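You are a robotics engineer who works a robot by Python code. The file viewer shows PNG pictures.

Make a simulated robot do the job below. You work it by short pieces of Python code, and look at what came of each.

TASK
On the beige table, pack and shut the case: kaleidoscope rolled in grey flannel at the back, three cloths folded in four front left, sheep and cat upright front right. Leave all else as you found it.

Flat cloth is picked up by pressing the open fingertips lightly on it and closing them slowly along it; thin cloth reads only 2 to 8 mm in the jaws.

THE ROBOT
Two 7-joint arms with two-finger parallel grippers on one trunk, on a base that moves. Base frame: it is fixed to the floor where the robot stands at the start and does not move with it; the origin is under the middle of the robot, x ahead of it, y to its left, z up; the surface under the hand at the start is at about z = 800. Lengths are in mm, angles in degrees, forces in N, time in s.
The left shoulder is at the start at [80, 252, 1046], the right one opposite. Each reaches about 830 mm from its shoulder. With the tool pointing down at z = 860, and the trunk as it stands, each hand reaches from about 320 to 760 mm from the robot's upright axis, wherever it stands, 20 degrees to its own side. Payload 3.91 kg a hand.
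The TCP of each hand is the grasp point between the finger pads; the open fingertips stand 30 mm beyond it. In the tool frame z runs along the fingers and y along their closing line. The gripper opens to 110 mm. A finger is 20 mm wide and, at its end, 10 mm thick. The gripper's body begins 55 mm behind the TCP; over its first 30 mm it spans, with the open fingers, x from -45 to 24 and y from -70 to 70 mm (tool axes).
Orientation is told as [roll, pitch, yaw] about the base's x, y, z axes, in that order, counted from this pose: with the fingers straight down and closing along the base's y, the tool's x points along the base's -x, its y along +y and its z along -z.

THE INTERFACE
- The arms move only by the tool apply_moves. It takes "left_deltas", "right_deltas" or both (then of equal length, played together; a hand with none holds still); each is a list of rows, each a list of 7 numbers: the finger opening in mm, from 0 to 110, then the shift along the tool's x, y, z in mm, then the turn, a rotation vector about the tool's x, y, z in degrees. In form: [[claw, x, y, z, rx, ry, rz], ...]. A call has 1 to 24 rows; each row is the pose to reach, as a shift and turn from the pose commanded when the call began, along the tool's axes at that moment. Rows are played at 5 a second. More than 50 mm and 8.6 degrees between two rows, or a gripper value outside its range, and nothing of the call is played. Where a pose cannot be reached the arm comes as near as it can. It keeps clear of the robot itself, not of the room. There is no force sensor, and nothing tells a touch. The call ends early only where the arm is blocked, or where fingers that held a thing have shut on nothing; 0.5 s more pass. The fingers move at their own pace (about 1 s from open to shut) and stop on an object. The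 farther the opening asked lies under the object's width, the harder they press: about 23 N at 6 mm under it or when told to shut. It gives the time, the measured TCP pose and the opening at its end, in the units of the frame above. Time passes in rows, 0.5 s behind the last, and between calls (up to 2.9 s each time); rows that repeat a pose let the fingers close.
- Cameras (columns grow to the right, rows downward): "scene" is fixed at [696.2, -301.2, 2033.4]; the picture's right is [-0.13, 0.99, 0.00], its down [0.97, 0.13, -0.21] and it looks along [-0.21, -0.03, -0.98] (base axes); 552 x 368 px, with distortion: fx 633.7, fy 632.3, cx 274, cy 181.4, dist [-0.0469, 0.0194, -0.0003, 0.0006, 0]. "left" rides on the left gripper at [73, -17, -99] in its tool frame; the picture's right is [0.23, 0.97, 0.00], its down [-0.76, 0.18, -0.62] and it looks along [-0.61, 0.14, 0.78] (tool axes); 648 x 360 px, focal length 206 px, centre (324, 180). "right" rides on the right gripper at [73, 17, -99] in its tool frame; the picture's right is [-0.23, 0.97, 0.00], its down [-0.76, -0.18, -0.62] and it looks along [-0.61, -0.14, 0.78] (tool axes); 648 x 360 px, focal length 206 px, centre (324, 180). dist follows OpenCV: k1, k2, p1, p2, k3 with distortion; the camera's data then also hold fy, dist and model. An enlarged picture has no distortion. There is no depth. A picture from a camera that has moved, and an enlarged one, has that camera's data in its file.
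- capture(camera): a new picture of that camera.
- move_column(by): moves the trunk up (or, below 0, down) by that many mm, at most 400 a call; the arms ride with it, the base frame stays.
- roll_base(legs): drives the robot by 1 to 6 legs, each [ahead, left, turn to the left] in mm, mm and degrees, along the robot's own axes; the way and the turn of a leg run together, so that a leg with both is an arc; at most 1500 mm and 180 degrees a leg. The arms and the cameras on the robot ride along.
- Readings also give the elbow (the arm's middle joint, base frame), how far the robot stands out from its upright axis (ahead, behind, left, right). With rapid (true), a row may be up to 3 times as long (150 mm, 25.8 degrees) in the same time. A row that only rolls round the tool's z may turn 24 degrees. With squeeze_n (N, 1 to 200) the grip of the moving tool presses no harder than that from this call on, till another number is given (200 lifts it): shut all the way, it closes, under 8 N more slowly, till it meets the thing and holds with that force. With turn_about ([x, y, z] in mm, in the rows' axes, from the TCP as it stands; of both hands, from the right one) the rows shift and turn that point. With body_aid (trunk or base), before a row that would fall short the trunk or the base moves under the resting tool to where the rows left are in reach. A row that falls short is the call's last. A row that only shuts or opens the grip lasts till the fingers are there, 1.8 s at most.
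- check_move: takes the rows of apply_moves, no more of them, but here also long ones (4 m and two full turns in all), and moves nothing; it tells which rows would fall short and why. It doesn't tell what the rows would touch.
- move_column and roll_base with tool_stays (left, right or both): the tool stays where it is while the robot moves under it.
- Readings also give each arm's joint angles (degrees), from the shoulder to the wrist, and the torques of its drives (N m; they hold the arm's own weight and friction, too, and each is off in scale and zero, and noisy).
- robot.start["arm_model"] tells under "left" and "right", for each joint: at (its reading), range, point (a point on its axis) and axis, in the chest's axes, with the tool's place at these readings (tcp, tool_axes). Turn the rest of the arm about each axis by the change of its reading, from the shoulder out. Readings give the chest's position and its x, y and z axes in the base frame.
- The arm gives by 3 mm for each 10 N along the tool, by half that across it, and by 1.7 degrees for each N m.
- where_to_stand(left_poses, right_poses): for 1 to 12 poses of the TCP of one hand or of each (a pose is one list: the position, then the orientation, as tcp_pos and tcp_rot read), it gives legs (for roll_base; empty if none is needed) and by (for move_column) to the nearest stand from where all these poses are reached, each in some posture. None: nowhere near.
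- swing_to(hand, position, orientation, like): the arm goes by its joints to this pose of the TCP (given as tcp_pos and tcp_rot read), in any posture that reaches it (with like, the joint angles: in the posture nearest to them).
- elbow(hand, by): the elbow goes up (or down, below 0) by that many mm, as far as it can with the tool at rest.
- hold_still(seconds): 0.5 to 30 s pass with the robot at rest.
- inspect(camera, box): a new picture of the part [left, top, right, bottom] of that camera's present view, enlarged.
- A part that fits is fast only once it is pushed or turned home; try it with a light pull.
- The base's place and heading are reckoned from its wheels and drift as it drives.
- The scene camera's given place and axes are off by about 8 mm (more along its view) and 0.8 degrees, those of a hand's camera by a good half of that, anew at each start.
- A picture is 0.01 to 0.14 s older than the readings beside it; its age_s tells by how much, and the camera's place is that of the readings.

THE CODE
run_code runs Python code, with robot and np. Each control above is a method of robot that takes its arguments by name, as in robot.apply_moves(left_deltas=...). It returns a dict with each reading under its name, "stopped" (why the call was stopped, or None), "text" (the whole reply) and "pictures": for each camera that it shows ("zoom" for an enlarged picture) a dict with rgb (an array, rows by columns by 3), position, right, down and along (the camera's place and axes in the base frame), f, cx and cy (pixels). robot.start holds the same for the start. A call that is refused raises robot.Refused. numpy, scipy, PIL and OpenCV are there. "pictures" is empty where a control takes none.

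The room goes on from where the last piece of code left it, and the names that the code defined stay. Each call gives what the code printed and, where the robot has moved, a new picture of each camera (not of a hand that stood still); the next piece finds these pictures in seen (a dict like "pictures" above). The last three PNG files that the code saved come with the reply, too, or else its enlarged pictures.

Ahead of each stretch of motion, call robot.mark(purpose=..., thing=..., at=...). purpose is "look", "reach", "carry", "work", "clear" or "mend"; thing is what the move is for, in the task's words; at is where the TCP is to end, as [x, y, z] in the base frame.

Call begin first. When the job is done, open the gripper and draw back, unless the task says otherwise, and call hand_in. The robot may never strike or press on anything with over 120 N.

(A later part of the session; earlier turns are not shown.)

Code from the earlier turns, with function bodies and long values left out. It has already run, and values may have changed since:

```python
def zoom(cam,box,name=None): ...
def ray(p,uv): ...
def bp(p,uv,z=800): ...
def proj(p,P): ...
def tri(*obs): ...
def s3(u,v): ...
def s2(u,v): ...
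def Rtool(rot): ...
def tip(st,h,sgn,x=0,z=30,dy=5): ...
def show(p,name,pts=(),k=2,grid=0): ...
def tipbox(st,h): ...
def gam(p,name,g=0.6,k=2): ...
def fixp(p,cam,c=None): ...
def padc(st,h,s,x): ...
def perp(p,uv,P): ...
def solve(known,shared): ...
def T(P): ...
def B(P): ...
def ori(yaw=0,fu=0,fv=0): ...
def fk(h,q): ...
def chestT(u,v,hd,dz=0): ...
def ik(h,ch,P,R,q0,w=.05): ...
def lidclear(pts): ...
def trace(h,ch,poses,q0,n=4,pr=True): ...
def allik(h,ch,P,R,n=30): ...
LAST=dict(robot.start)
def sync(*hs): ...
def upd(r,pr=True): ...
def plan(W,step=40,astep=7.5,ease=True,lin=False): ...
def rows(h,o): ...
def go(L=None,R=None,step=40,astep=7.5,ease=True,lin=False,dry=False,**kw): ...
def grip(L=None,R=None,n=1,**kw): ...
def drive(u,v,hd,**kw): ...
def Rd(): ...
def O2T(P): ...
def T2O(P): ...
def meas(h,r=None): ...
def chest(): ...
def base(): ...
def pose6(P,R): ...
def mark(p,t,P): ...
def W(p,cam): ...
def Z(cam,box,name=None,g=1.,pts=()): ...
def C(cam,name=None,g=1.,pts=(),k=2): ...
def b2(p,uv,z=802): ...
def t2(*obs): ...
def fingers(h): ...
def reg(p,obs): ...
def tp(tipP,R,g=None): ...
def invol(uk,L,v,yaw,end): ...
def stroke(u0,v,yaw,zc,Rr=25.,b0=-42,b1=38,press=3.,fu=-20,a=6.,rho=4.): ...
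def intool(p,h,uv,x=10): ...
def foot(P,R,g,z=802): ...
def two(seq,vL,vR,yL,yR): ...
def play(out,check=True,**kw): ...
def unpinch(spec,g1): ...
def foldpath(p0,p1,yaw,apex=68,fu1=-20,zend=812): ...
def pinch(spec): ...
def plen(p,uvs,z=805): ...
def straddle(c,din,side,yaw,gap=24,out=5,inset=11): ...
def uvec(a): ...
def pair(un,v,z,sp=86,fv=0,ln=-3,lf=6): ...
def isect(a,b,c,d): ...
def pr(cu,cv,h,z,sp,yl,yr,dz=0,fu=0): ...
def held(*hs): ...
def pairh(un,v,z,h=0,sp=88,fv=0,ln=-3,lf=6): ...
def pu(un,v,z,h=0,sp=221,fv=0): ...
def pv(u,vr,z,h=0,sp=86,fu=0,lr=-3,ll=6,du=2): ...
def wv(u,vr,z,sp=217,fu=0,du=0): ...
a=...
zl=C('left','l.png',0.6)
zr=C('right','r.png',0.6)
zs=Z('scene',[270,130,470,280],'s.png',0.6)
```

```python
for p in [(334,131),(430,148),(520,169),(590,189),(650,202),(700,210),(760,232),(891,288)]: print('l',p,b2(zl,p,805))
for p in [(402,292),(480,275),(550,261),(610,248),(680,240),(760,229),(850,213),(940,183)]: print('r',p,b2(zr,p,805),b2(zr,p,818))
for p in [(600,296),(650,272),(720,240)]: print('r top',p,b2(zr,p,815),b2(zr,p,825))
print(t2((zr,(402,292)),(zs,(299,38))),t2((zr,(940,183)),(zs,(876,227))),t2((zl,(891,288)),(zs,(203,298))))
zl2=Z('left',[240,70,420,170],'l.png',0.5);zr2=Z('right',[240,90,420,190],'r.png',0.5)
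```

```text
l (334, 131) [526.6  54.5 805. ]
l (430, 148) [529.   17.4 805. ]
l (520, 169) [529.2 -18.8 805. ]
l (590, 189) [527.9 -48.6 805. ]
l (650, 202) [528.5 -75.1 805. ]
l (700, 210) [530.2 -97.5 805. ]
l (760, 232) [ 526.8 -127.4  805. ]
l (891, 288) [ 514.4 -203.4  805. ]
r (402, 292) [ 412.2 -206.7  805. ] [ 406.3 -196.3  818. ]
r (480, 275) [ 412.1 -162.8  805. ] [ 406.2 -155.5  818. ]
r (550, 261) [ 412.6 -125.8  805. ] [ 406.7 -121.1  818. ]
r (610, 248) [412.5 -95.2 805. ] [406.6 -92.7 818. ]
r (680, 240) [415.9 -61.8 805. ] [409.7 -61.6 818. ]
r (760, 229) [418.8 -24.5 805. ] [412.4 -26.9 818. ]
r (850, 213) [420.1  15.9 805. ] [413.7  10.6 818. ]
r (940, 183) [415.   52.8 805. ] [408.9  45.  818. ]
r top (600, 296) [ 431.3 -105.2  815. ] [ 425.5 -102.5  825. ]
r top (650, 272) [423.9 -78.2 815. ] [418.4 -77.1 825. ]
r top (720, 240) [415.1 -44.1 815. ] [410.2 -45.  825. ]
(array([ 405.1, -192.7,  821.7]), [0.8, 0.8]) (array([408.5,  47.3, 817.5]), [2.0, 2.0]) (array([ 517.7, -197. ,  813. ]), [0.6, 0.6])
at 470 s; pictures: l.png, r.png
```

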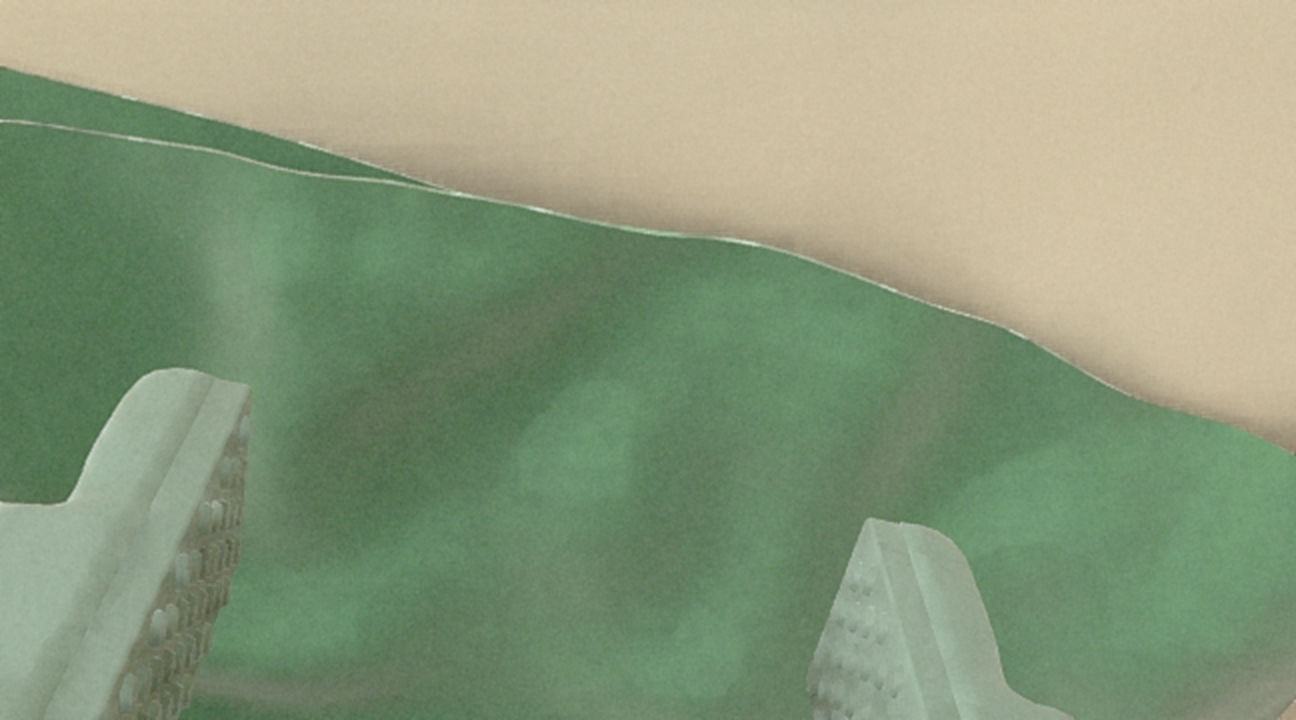

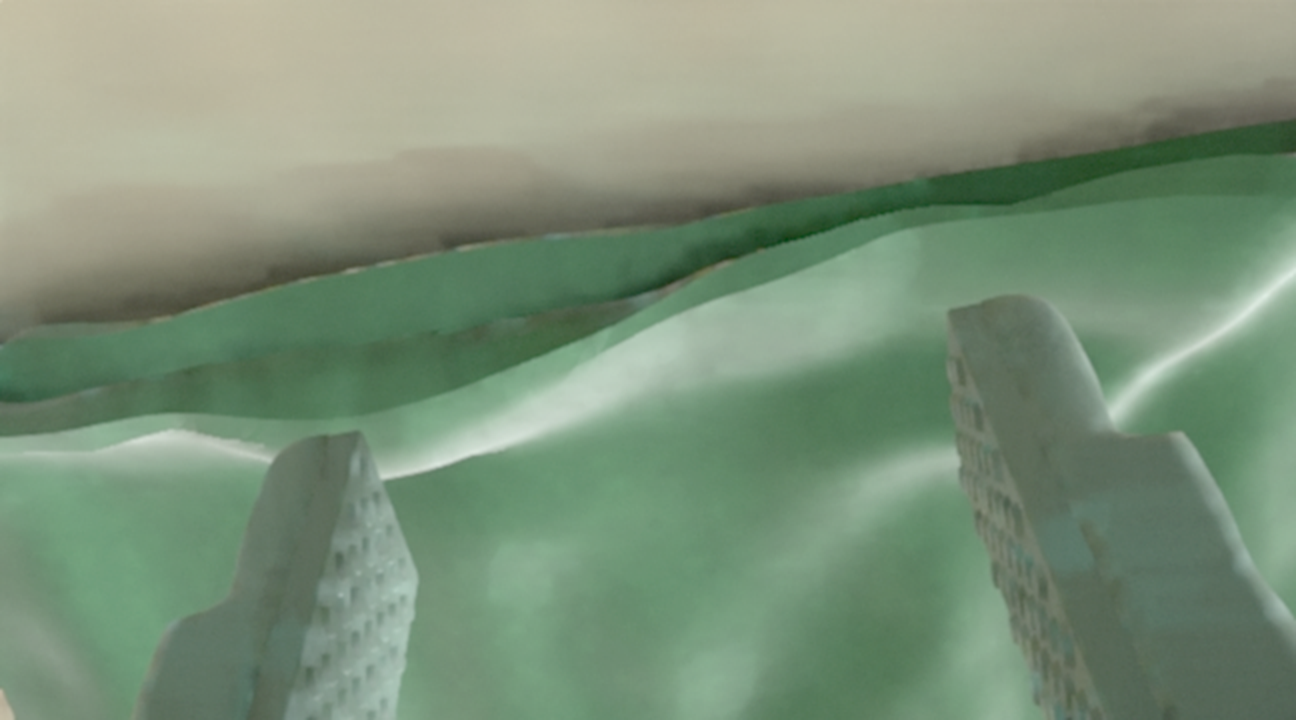

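```python
mark('work','green cloth',[424,-72,833])
def pg(un,v,z,g,sp=89,zl=None,fv=0):
    a=pair(un,v,z,sp,fv); 
    if zl is not None: a=(pair(un,v,zl,sp,fv)[0],a[1])
    return (a[0][0],a[0][1],g),(a[1][0],a[1][1],g)
a=[pg(422,-72,838,58,92),pg(424,-72,818,58,90),pg(424,-72,802.6,58,90,801.8)]
go(L=[x[0] for x in a],R=[x[1] for x in a],step=22)
pinch({'left':[0,0,0],'right':[0,0,0]})
zl2=Z('left',[240,70,420,190],'l.png',0.5);zr2=Z('right',[240,80,420,200],'r.png',0.5)
```

```text
t 472.0 | l [516.7 -73.5 834.1] err [-0.4 -1.5  2.5] w 57.5 q [126  24 -94 103  97 -87 -95] | r [422.2 -72.4 835.1] err [-0.3 -0.4  2.5] w 58.1 q [ 138    3 -104  111   96  -73   99]
t 480.8 | l [516.3 -73.4 834.1] err [-0.8 -1.4  2.5] w 3.5 q [126  24 -94 103  97 -87 -95] | r [422.  -72.9 835.2] err [-0.5 -0.9  2.6] w 3.8 q [ 138    3 -104  111   96  -73   98]
at 481 s; pictures: scene, right, left, l.png, r.png
```

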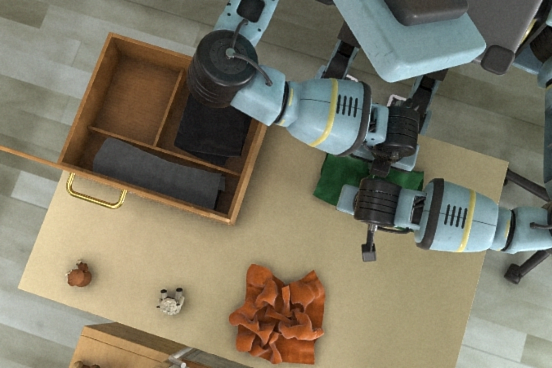

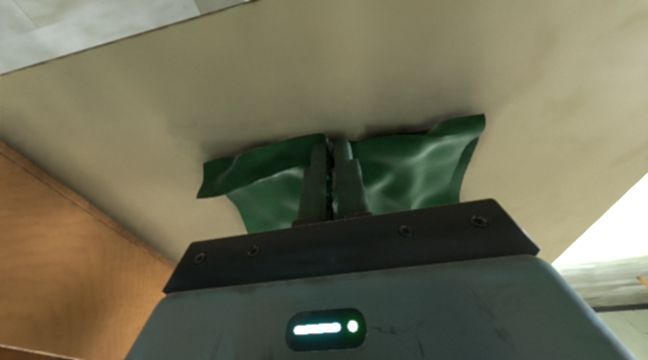

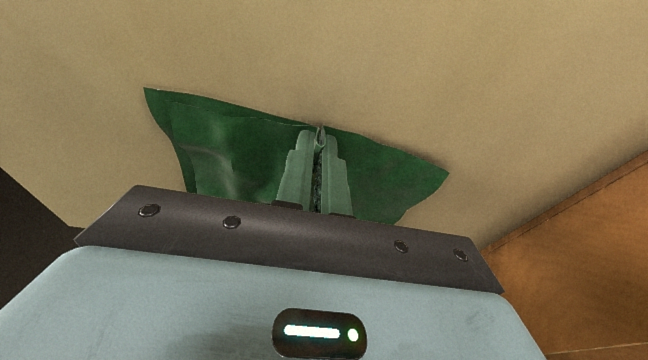

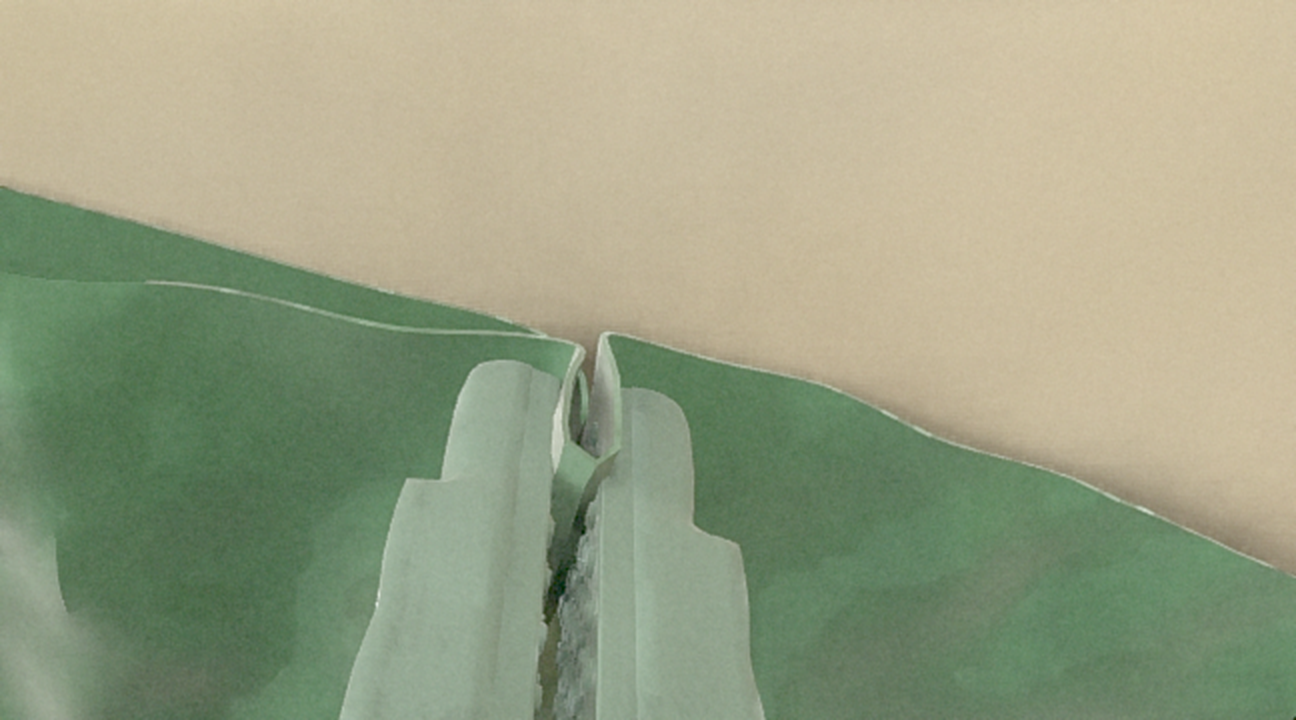

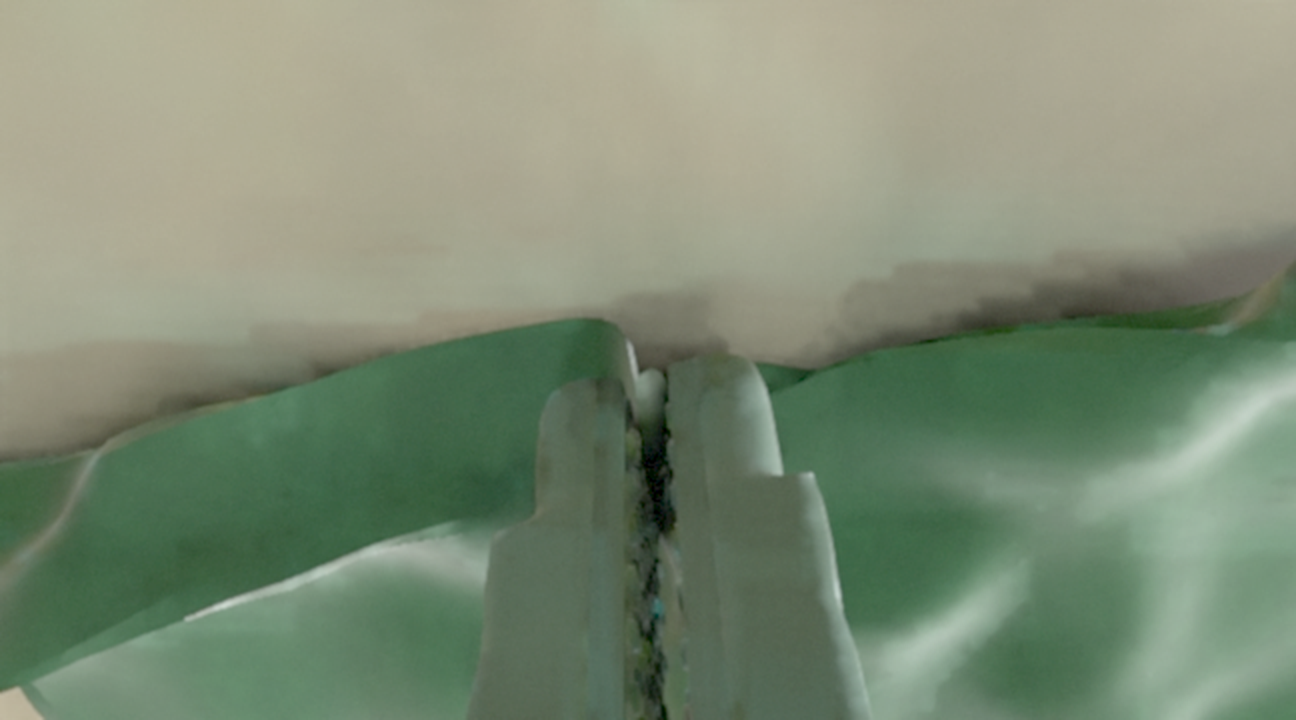

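```python
mark('work','green cloth',[424,-72,878])
a=[pg(424,-72,848,0,89)]
go(L=[x[0] for x in a],R=[x[1] for x in a],step=16)
zl2=Z('left',[260,85,380,165],'l.png',0.5);zr2=Z('right',[260,85,400,175],'r.png',0.5)
```

```text
t 482.0 | l [516.  -72.8 878.3] err [-0.1 -0.8  0.5] w 3.2 q [129  24 -90 103 101 -91 -94] | r [422.3 -72.7 878.4] err [-0.1 -0.7  0.4] w 3.8 q [141   4 -99 110 101 -77  97]
at 482 s; pictures: scene, right, left, l.png, r.png
```

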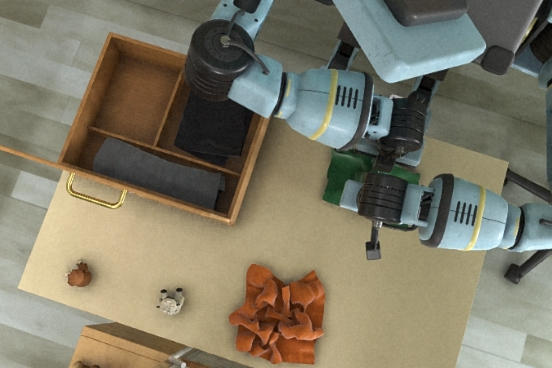

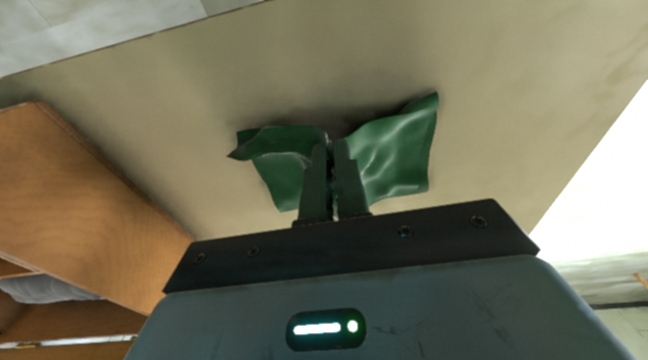

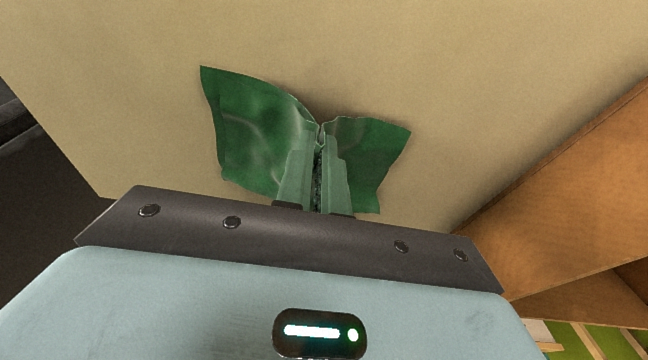

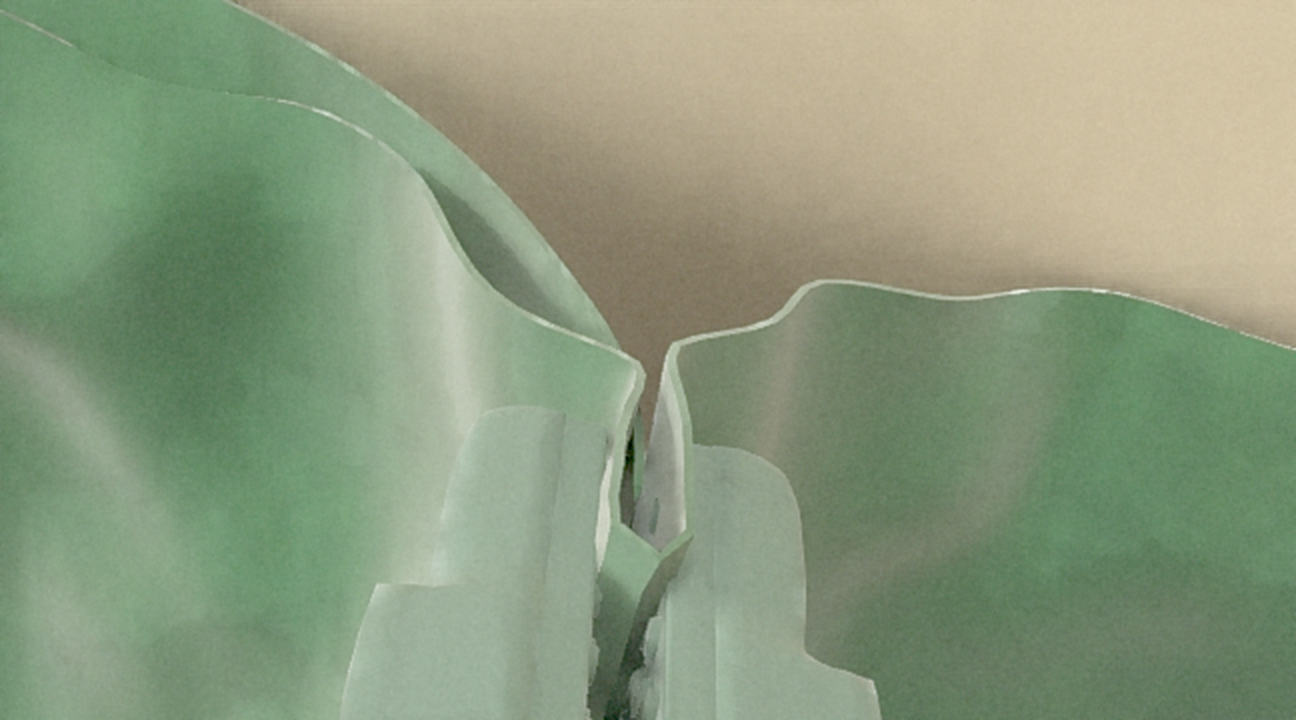

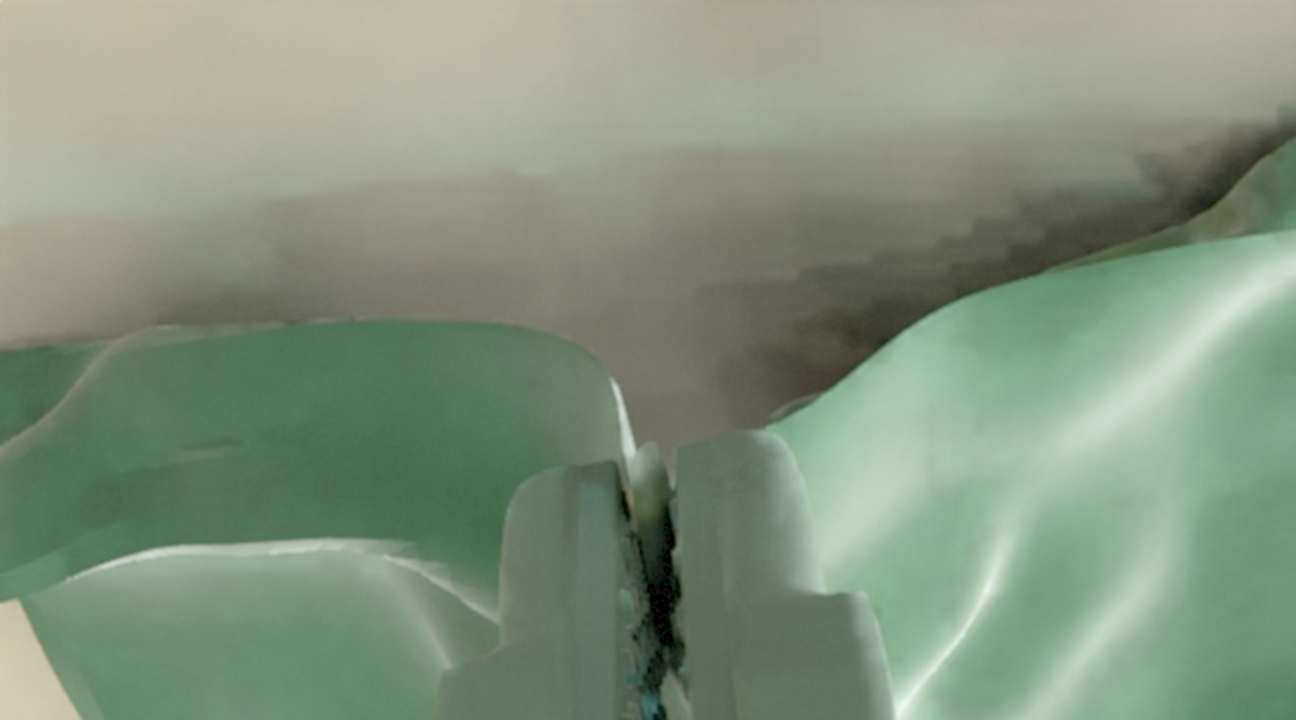

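```python
mark('carry','green cloth',[445,-115,1055])
a=[pg(428,-76,900,0,89),pg(438,-95,970,0,89),pg(450,-120,1022,0,89)]
go(L=[x[0] for x in a],R=[x[1] for x in a],step=22)
zl2=Z('left',[240,55,400,165],'l.png',0.5);zr2=Z('right',[250,70,410,180],'r.png',0.5);zs=Z('scene',[290,130,430,260],'s.png',0.6)
```

```text
right hand would fall short: row 10 (row 10: the arm would meet the robot's body; short by 8.0 mm and 0.0 degrees; the last pose is in reach with the trunk moved by 50.0 mm; with body_aid the robot looks for a place from which the rows are in reach)
Traceback (most recent call last):
  File "code207", line 3, in <module>
    go(L=[x[0] for x in a],R=[x[1] for x in a],step=22)
    ~~^^^^^^^^^^^^^^^^^^^^^^^^^^^^^^^^^^^^^^^^^^^^^^^^^
  File "code16", line 70, in go
    return play(out,**kw)
  File "code62", line 9, in play
    if 'every row is in reach' not in t: print(t); raise RuntimeError('not in reach')
                                                   ^^^^^^^^^^^^^^^^^^^^^^^^^^^^^^^^^^
RuntimeError: not in reach
at 482 s; pictures: scene
```

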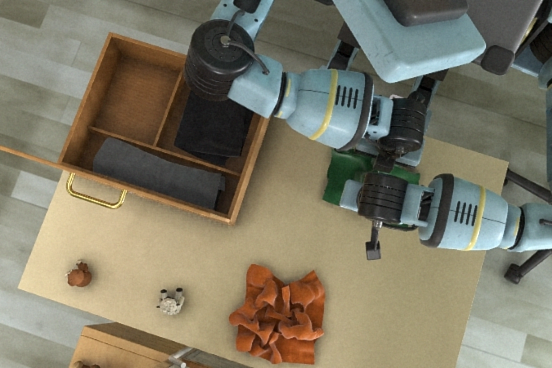

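```python
mark('carry','green cloth',[478,-125,1052])
a=[pg(428,-76,900,0,89),pg(450,-95,970,0,89),pg(478,-125,1022,0,89)]
go(L=[x[0] for x in a],R=[x[1] for x in a],step=22)
zl2=Z('left',[240,55,400,165],'l.png',0.5);zr2=Z('right',[250,70,410,180],'r.png',0.5);zs=Z('scene',[290,130,430,260],'s.png',0.6)
```

```text
t 484.8 | l [ 569.6 -125.9 1052.3] err [-0.5 -0.9  0.5] w 3.2 q [ 145    9  -84   70  113 -107 -107] | r [ 476.9 -125.9 1052.3] err [ 0.5 -0.9  0.3] w 3.8 q [154  12 -88  95 117 -95  78]
at 485 s; pictures: scene, right, left, l.png, r.png, s.png
```

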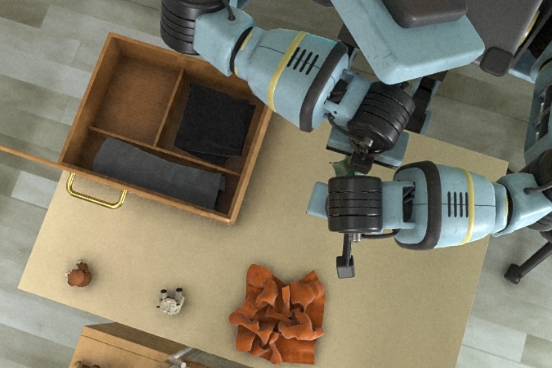

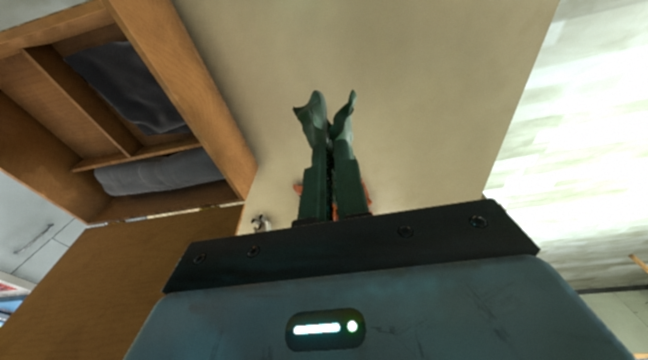

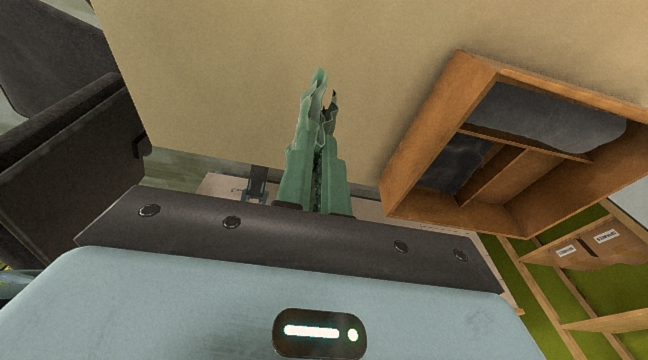

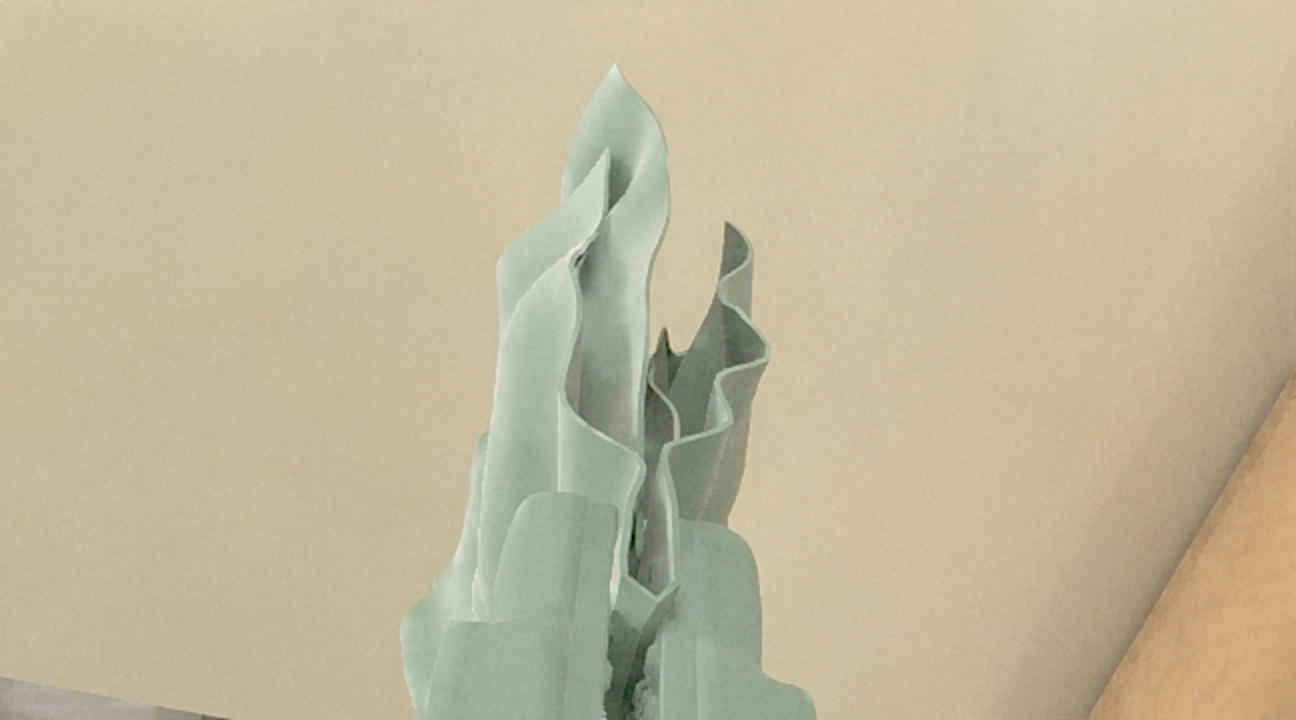

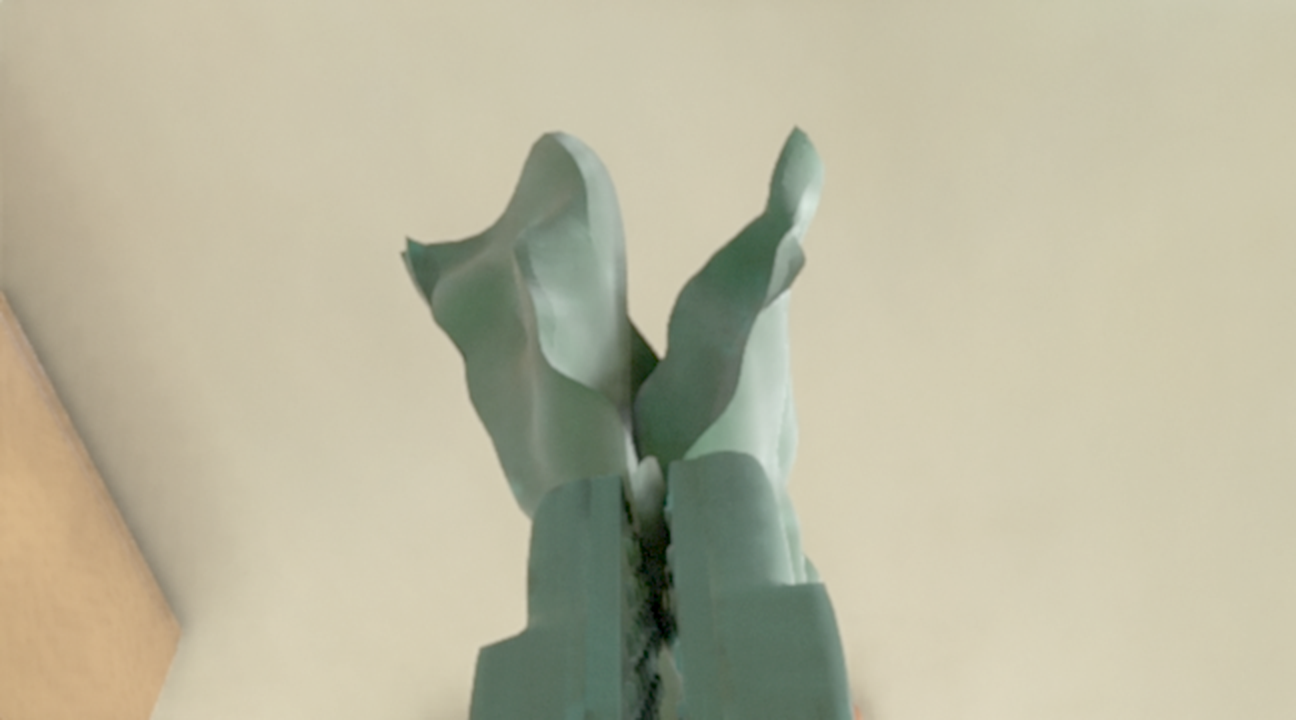

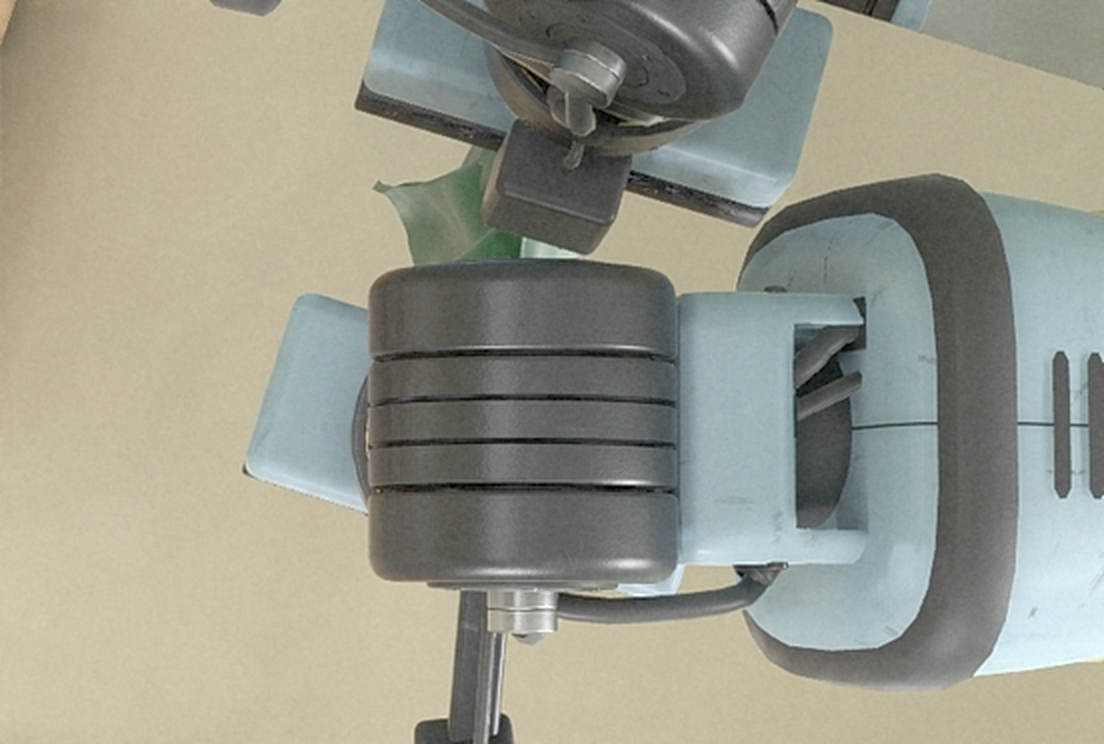

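```python
qL=LAST['left_joint angles'];qR=LAST['right_joint angles']
print(t2((zr2,(405,245)),(zs,(376,188))))
for st in [(-38,-330,-6.4),(-30,-330,-14),(-30,-380,-6.4)]:
    print(st); ch=chestT(*st)
    seq=[pair(398,-400,1022,89),pair(404,-520,935,89),pair(404,-460,880,89),pair(404,-358,826,89,-4)]
    trace('left',ch,[s[0][:2] for s in seq],qL); trace('right',ch,[s[1][:2] for s in seq],qR)
```

```text
(array([ 473.1, -161.9,  927.8]), [3.1, 3.1])
(-38, -330, -6.4)
left [ 490. -400. 1052.] err 0.0 [ 143.    4.  -85.   65.  111. -106. -108.] elb [ 381. -131. 1161.] lid 159
left [ 496. -520.  965.] err 0.1 [ 136.  -21.  -90.   34.  106. -100. -117.] elb [ 345. -266. 1111.] lid 143
left [ 496. -460.  910.] err 0.0 [ 131.   -4.  -93.   61.  104.  -93. -108.] elb [ 389. -179. 1089.] lid 136
left [ 496. -360.  856.] err 0.0 [ 128.   12.  -97.   80.  100.  -90. -106.] elb [ 404.  -87. 1070.] lid 130
right [ 396. -400. 1052.] err 0.0 [152.  17. -89.  99. 115. -94.  77.] elb [ 292. -691. 1202.] lid 273
right [ 402. -520.  965.] err 0.0 [144.  38. -95. 114. 105. -89.  69.] elb [ 256. -797. 1144.] lid 257
right [ 402. -460.  910.] err 0.0 [139.  28. -98. 113. 100. -83.  77.] elb [ 295. -752. 1126.] lid 250
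right [ 402. -360.  856.] err 0.0 [ 133.   13. -100.  106.   94.  -76.   85.] elb [ 334. -672. 1094.] lid 244
(-30, -330, -14)
left [ 490. -400. 1052.] err 0.0 [ 143.   16.  -85.   78.  113. -105. -100.] elb [ 424. -115. 1159.] lid 159
left [ 496. -520.  965.] err 0.0 [ 136.   -4.  -90.   57.  107.  -97. -104.] elb [ 410. -233. 1116.] lid 143
left [ 496. -460.  910.] err 0.0 [131.   9. -93.  76. 104. -92. -99.] elb [ 436. -162. 1091.] lid 136
left [ 496. -360.  856.] err 0.0 [128.  24. -97.  92. 100. -90. -99.] elb [ 442.  -75. 1070.] lid 130
right [ 396. -400. 1052.] err 0.0 [151.   8. -88.  93. 115. -94.  72.] elb [ 269. -683. 1203.] lid 273
right [ 402. -520.  965.] err 0.0 [143.  28. -95. 108. 106. -88.  66.] elb [ 239. -788. 1150.] lid 257
right [ 402. -460.  910.] err 0.0 [139.  18. -98. 107. 100. -82.  73.] elb [ 274. -744. 1129.] lid 250
right [ 402. -360.  856.] err 0.0 [132.   4. -99.  99.  95. -76.  80.] elb [ 310. -667. 1095.] lid 244
(-30, -380, -6.4)
left [ 490. -400. 1052.] err 0.0 [ 143.   13.  -84.   76.  112. -106. -106.] elb [ 393. -126. 1159.] lid 159
left [ 496. -520.  965.] err 0.0 [ 136.   -7.  -89.   57.  107.  -98. -108.] elb [ 388. -242. 1116.] lid 143
left [ 496. -460.  910.] err 0.0 [ 131.    6.  -92.   74.  104.  -92. -105.] elb [ 408. -171. 1090.] lid 136
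left [ 496. -360.  856.] err 0.0 [ 128.   20.  -97.   90.   99.  -90. -105.] elb [ 408.  -85. 1069.] lid 130
right [ 396. -400. 1052.] err 0.0 [152.  10. -89.  95. 116. -93.  80.] elb [ 309. -697. 1208.] lid 273
right [ 402. -520.  965.] err 0.0 [145.  30. -95. 113. 107. -87.  75.] elb [ 287. -810. 1156.] lid 257
right [ 402. -460.  910.] err 0.0 [140.  20. -99. 111. 101. -82.  82.] elb [ 321. -758. 1135.] lid 250
right [ 402. -360.  856.] err 0.0 [ 133.    5. -100.  101.   96.  -75.   88.] elb [ 350. -674. 1100.] lid 244
at 485 s; pictures: none, as the robot has not moved
```

```python
def legs(*ds,**kw):
    h=np.radians(base()[2]); L=[[float(du*np.cos(h)+dv*np.sin(h)),float(-du*np.sin(h)+dv*np.cos(h)),0.] for du,dv in ds]
    r=robot.roll_base(legs=L,**kw); upd(r,False); sync(); upd(r); print('base',base()); return r
mark('carry','green cloth',[398,-420,1052])
legs((-70,-110),(-10,-185))
pts=[(349,-301,901),(351,-633,900),(524,-488,847),(620,-303,899),(361,-488,847)]
pl=C('left','l.png',0.7,pts=pts);pr_=C('right','r.png',0.7,pts=pts)
```

```text
t 489.0 stopped None
  left [ 491.7 -413.3 1052.2] err [0. 0. 0.] w 3.2 q [ 145.    9.  -84.   70.  113. -107. -107.] elb [ 388. -145. 1152.]
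  right [ 398.1 -413.1 1051.7] err [0. 0. 0.] w 3.8 q [154.  12. -88.  95. 117. -95.  78.] elb [ 304. -707. 1196.]
base [ -33.3 -371.2   -6.3]
at 489 s; pictures: scene, right, left, l.png, r.png
```

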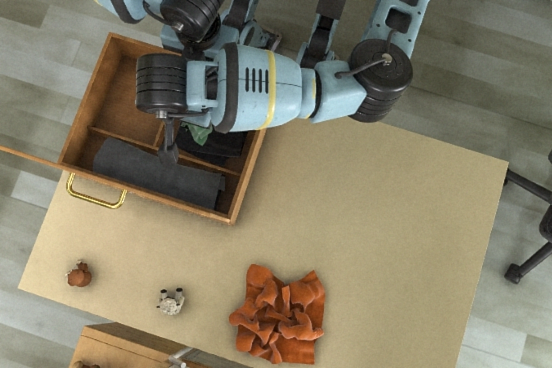

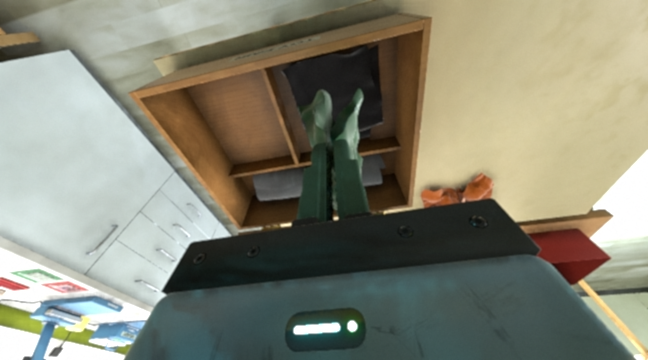

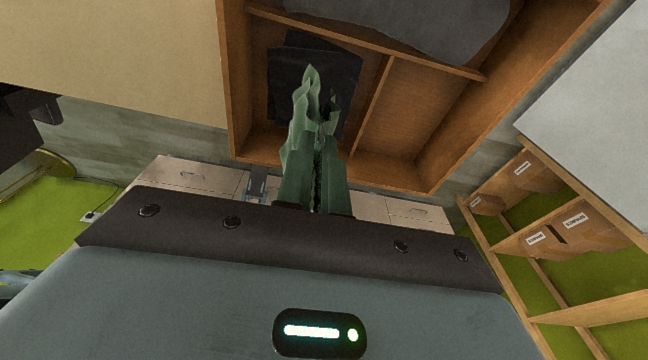

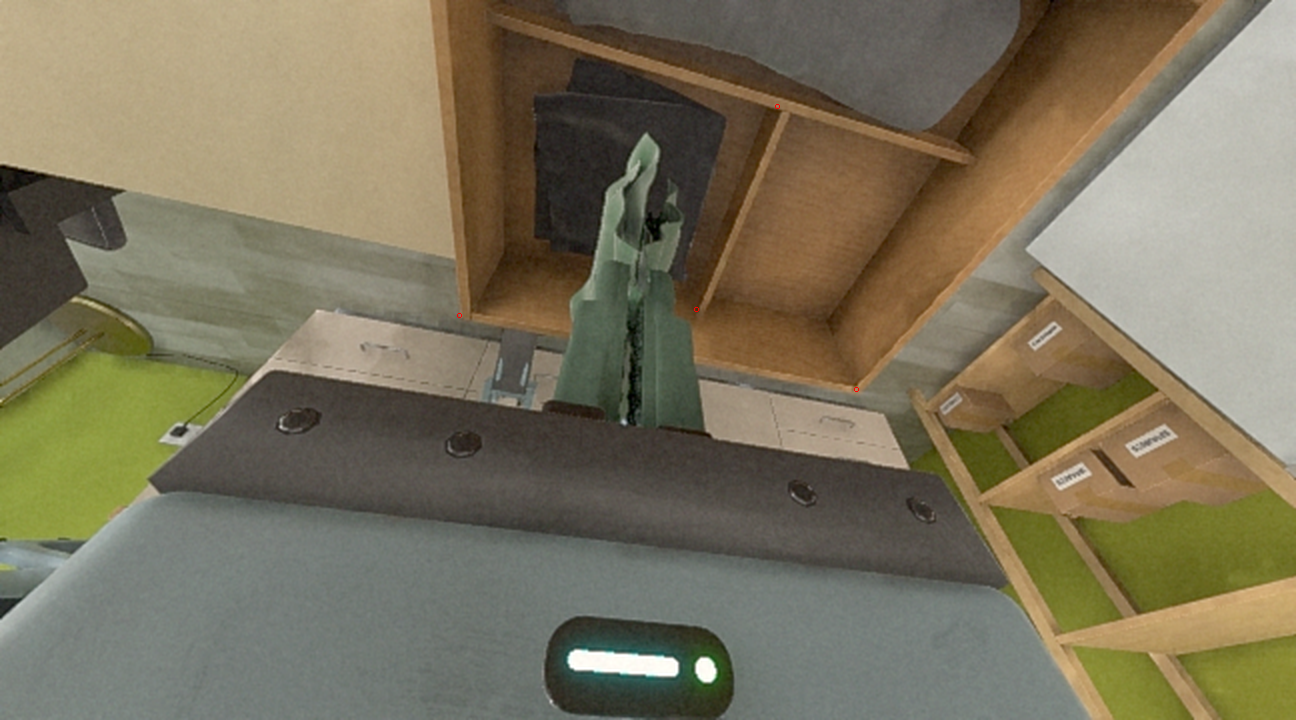

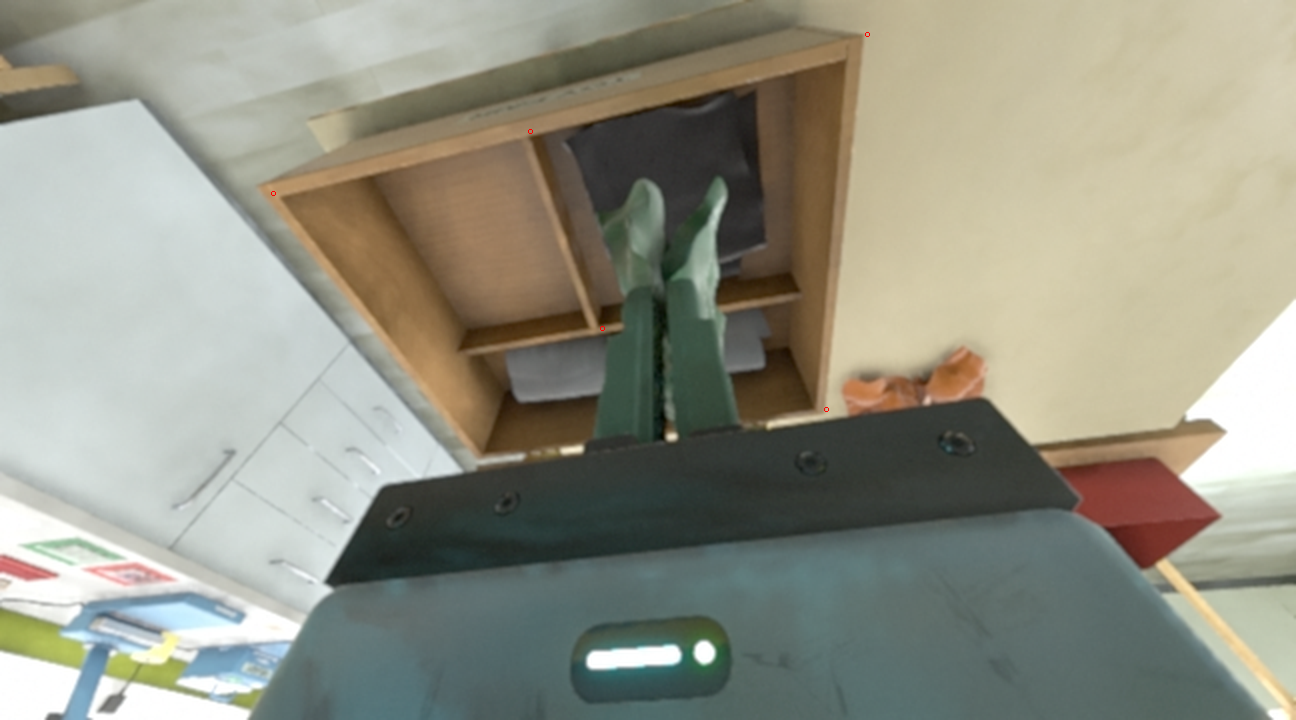

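```python
mark('carry','green cloth',[396,-364,857])
a=[pg(397,-480,990,0,89),pg(396,-528,955,0,89),pg(396,-527,932,0,89),pg(396,-495,910,0,89),pg(396,-452,876,0,89),pg(396,-405,846,0,89,fv=-1),pg(396,-366,829,0,89,fv=-3)]
go(L=[x[0] for x in a],R=[x[1] for x in a],step=22)
zl2=Z('left',[230,50,520,230],'l.png',0.5);zr2=Z('right',[130,50,420,230],'r.png',0.5);zs=Z('scene',[130,60,290,200],'s.png',0.6)
```

```text
t 493.9 | l [ 488.1 -367.9  859. ] err [-0.  -0.3  0.2] w 3.2 q [ 130   20  -95   90  101  -91 -104] | r [ 394.3 -368.7  859.1] err [-0.1 -1.1  0.2] w 3.8 q [135   7 -98 104  96 -78  89]
at 494 s; pictures: scene, right, left, l.png, r.png, s.png
```

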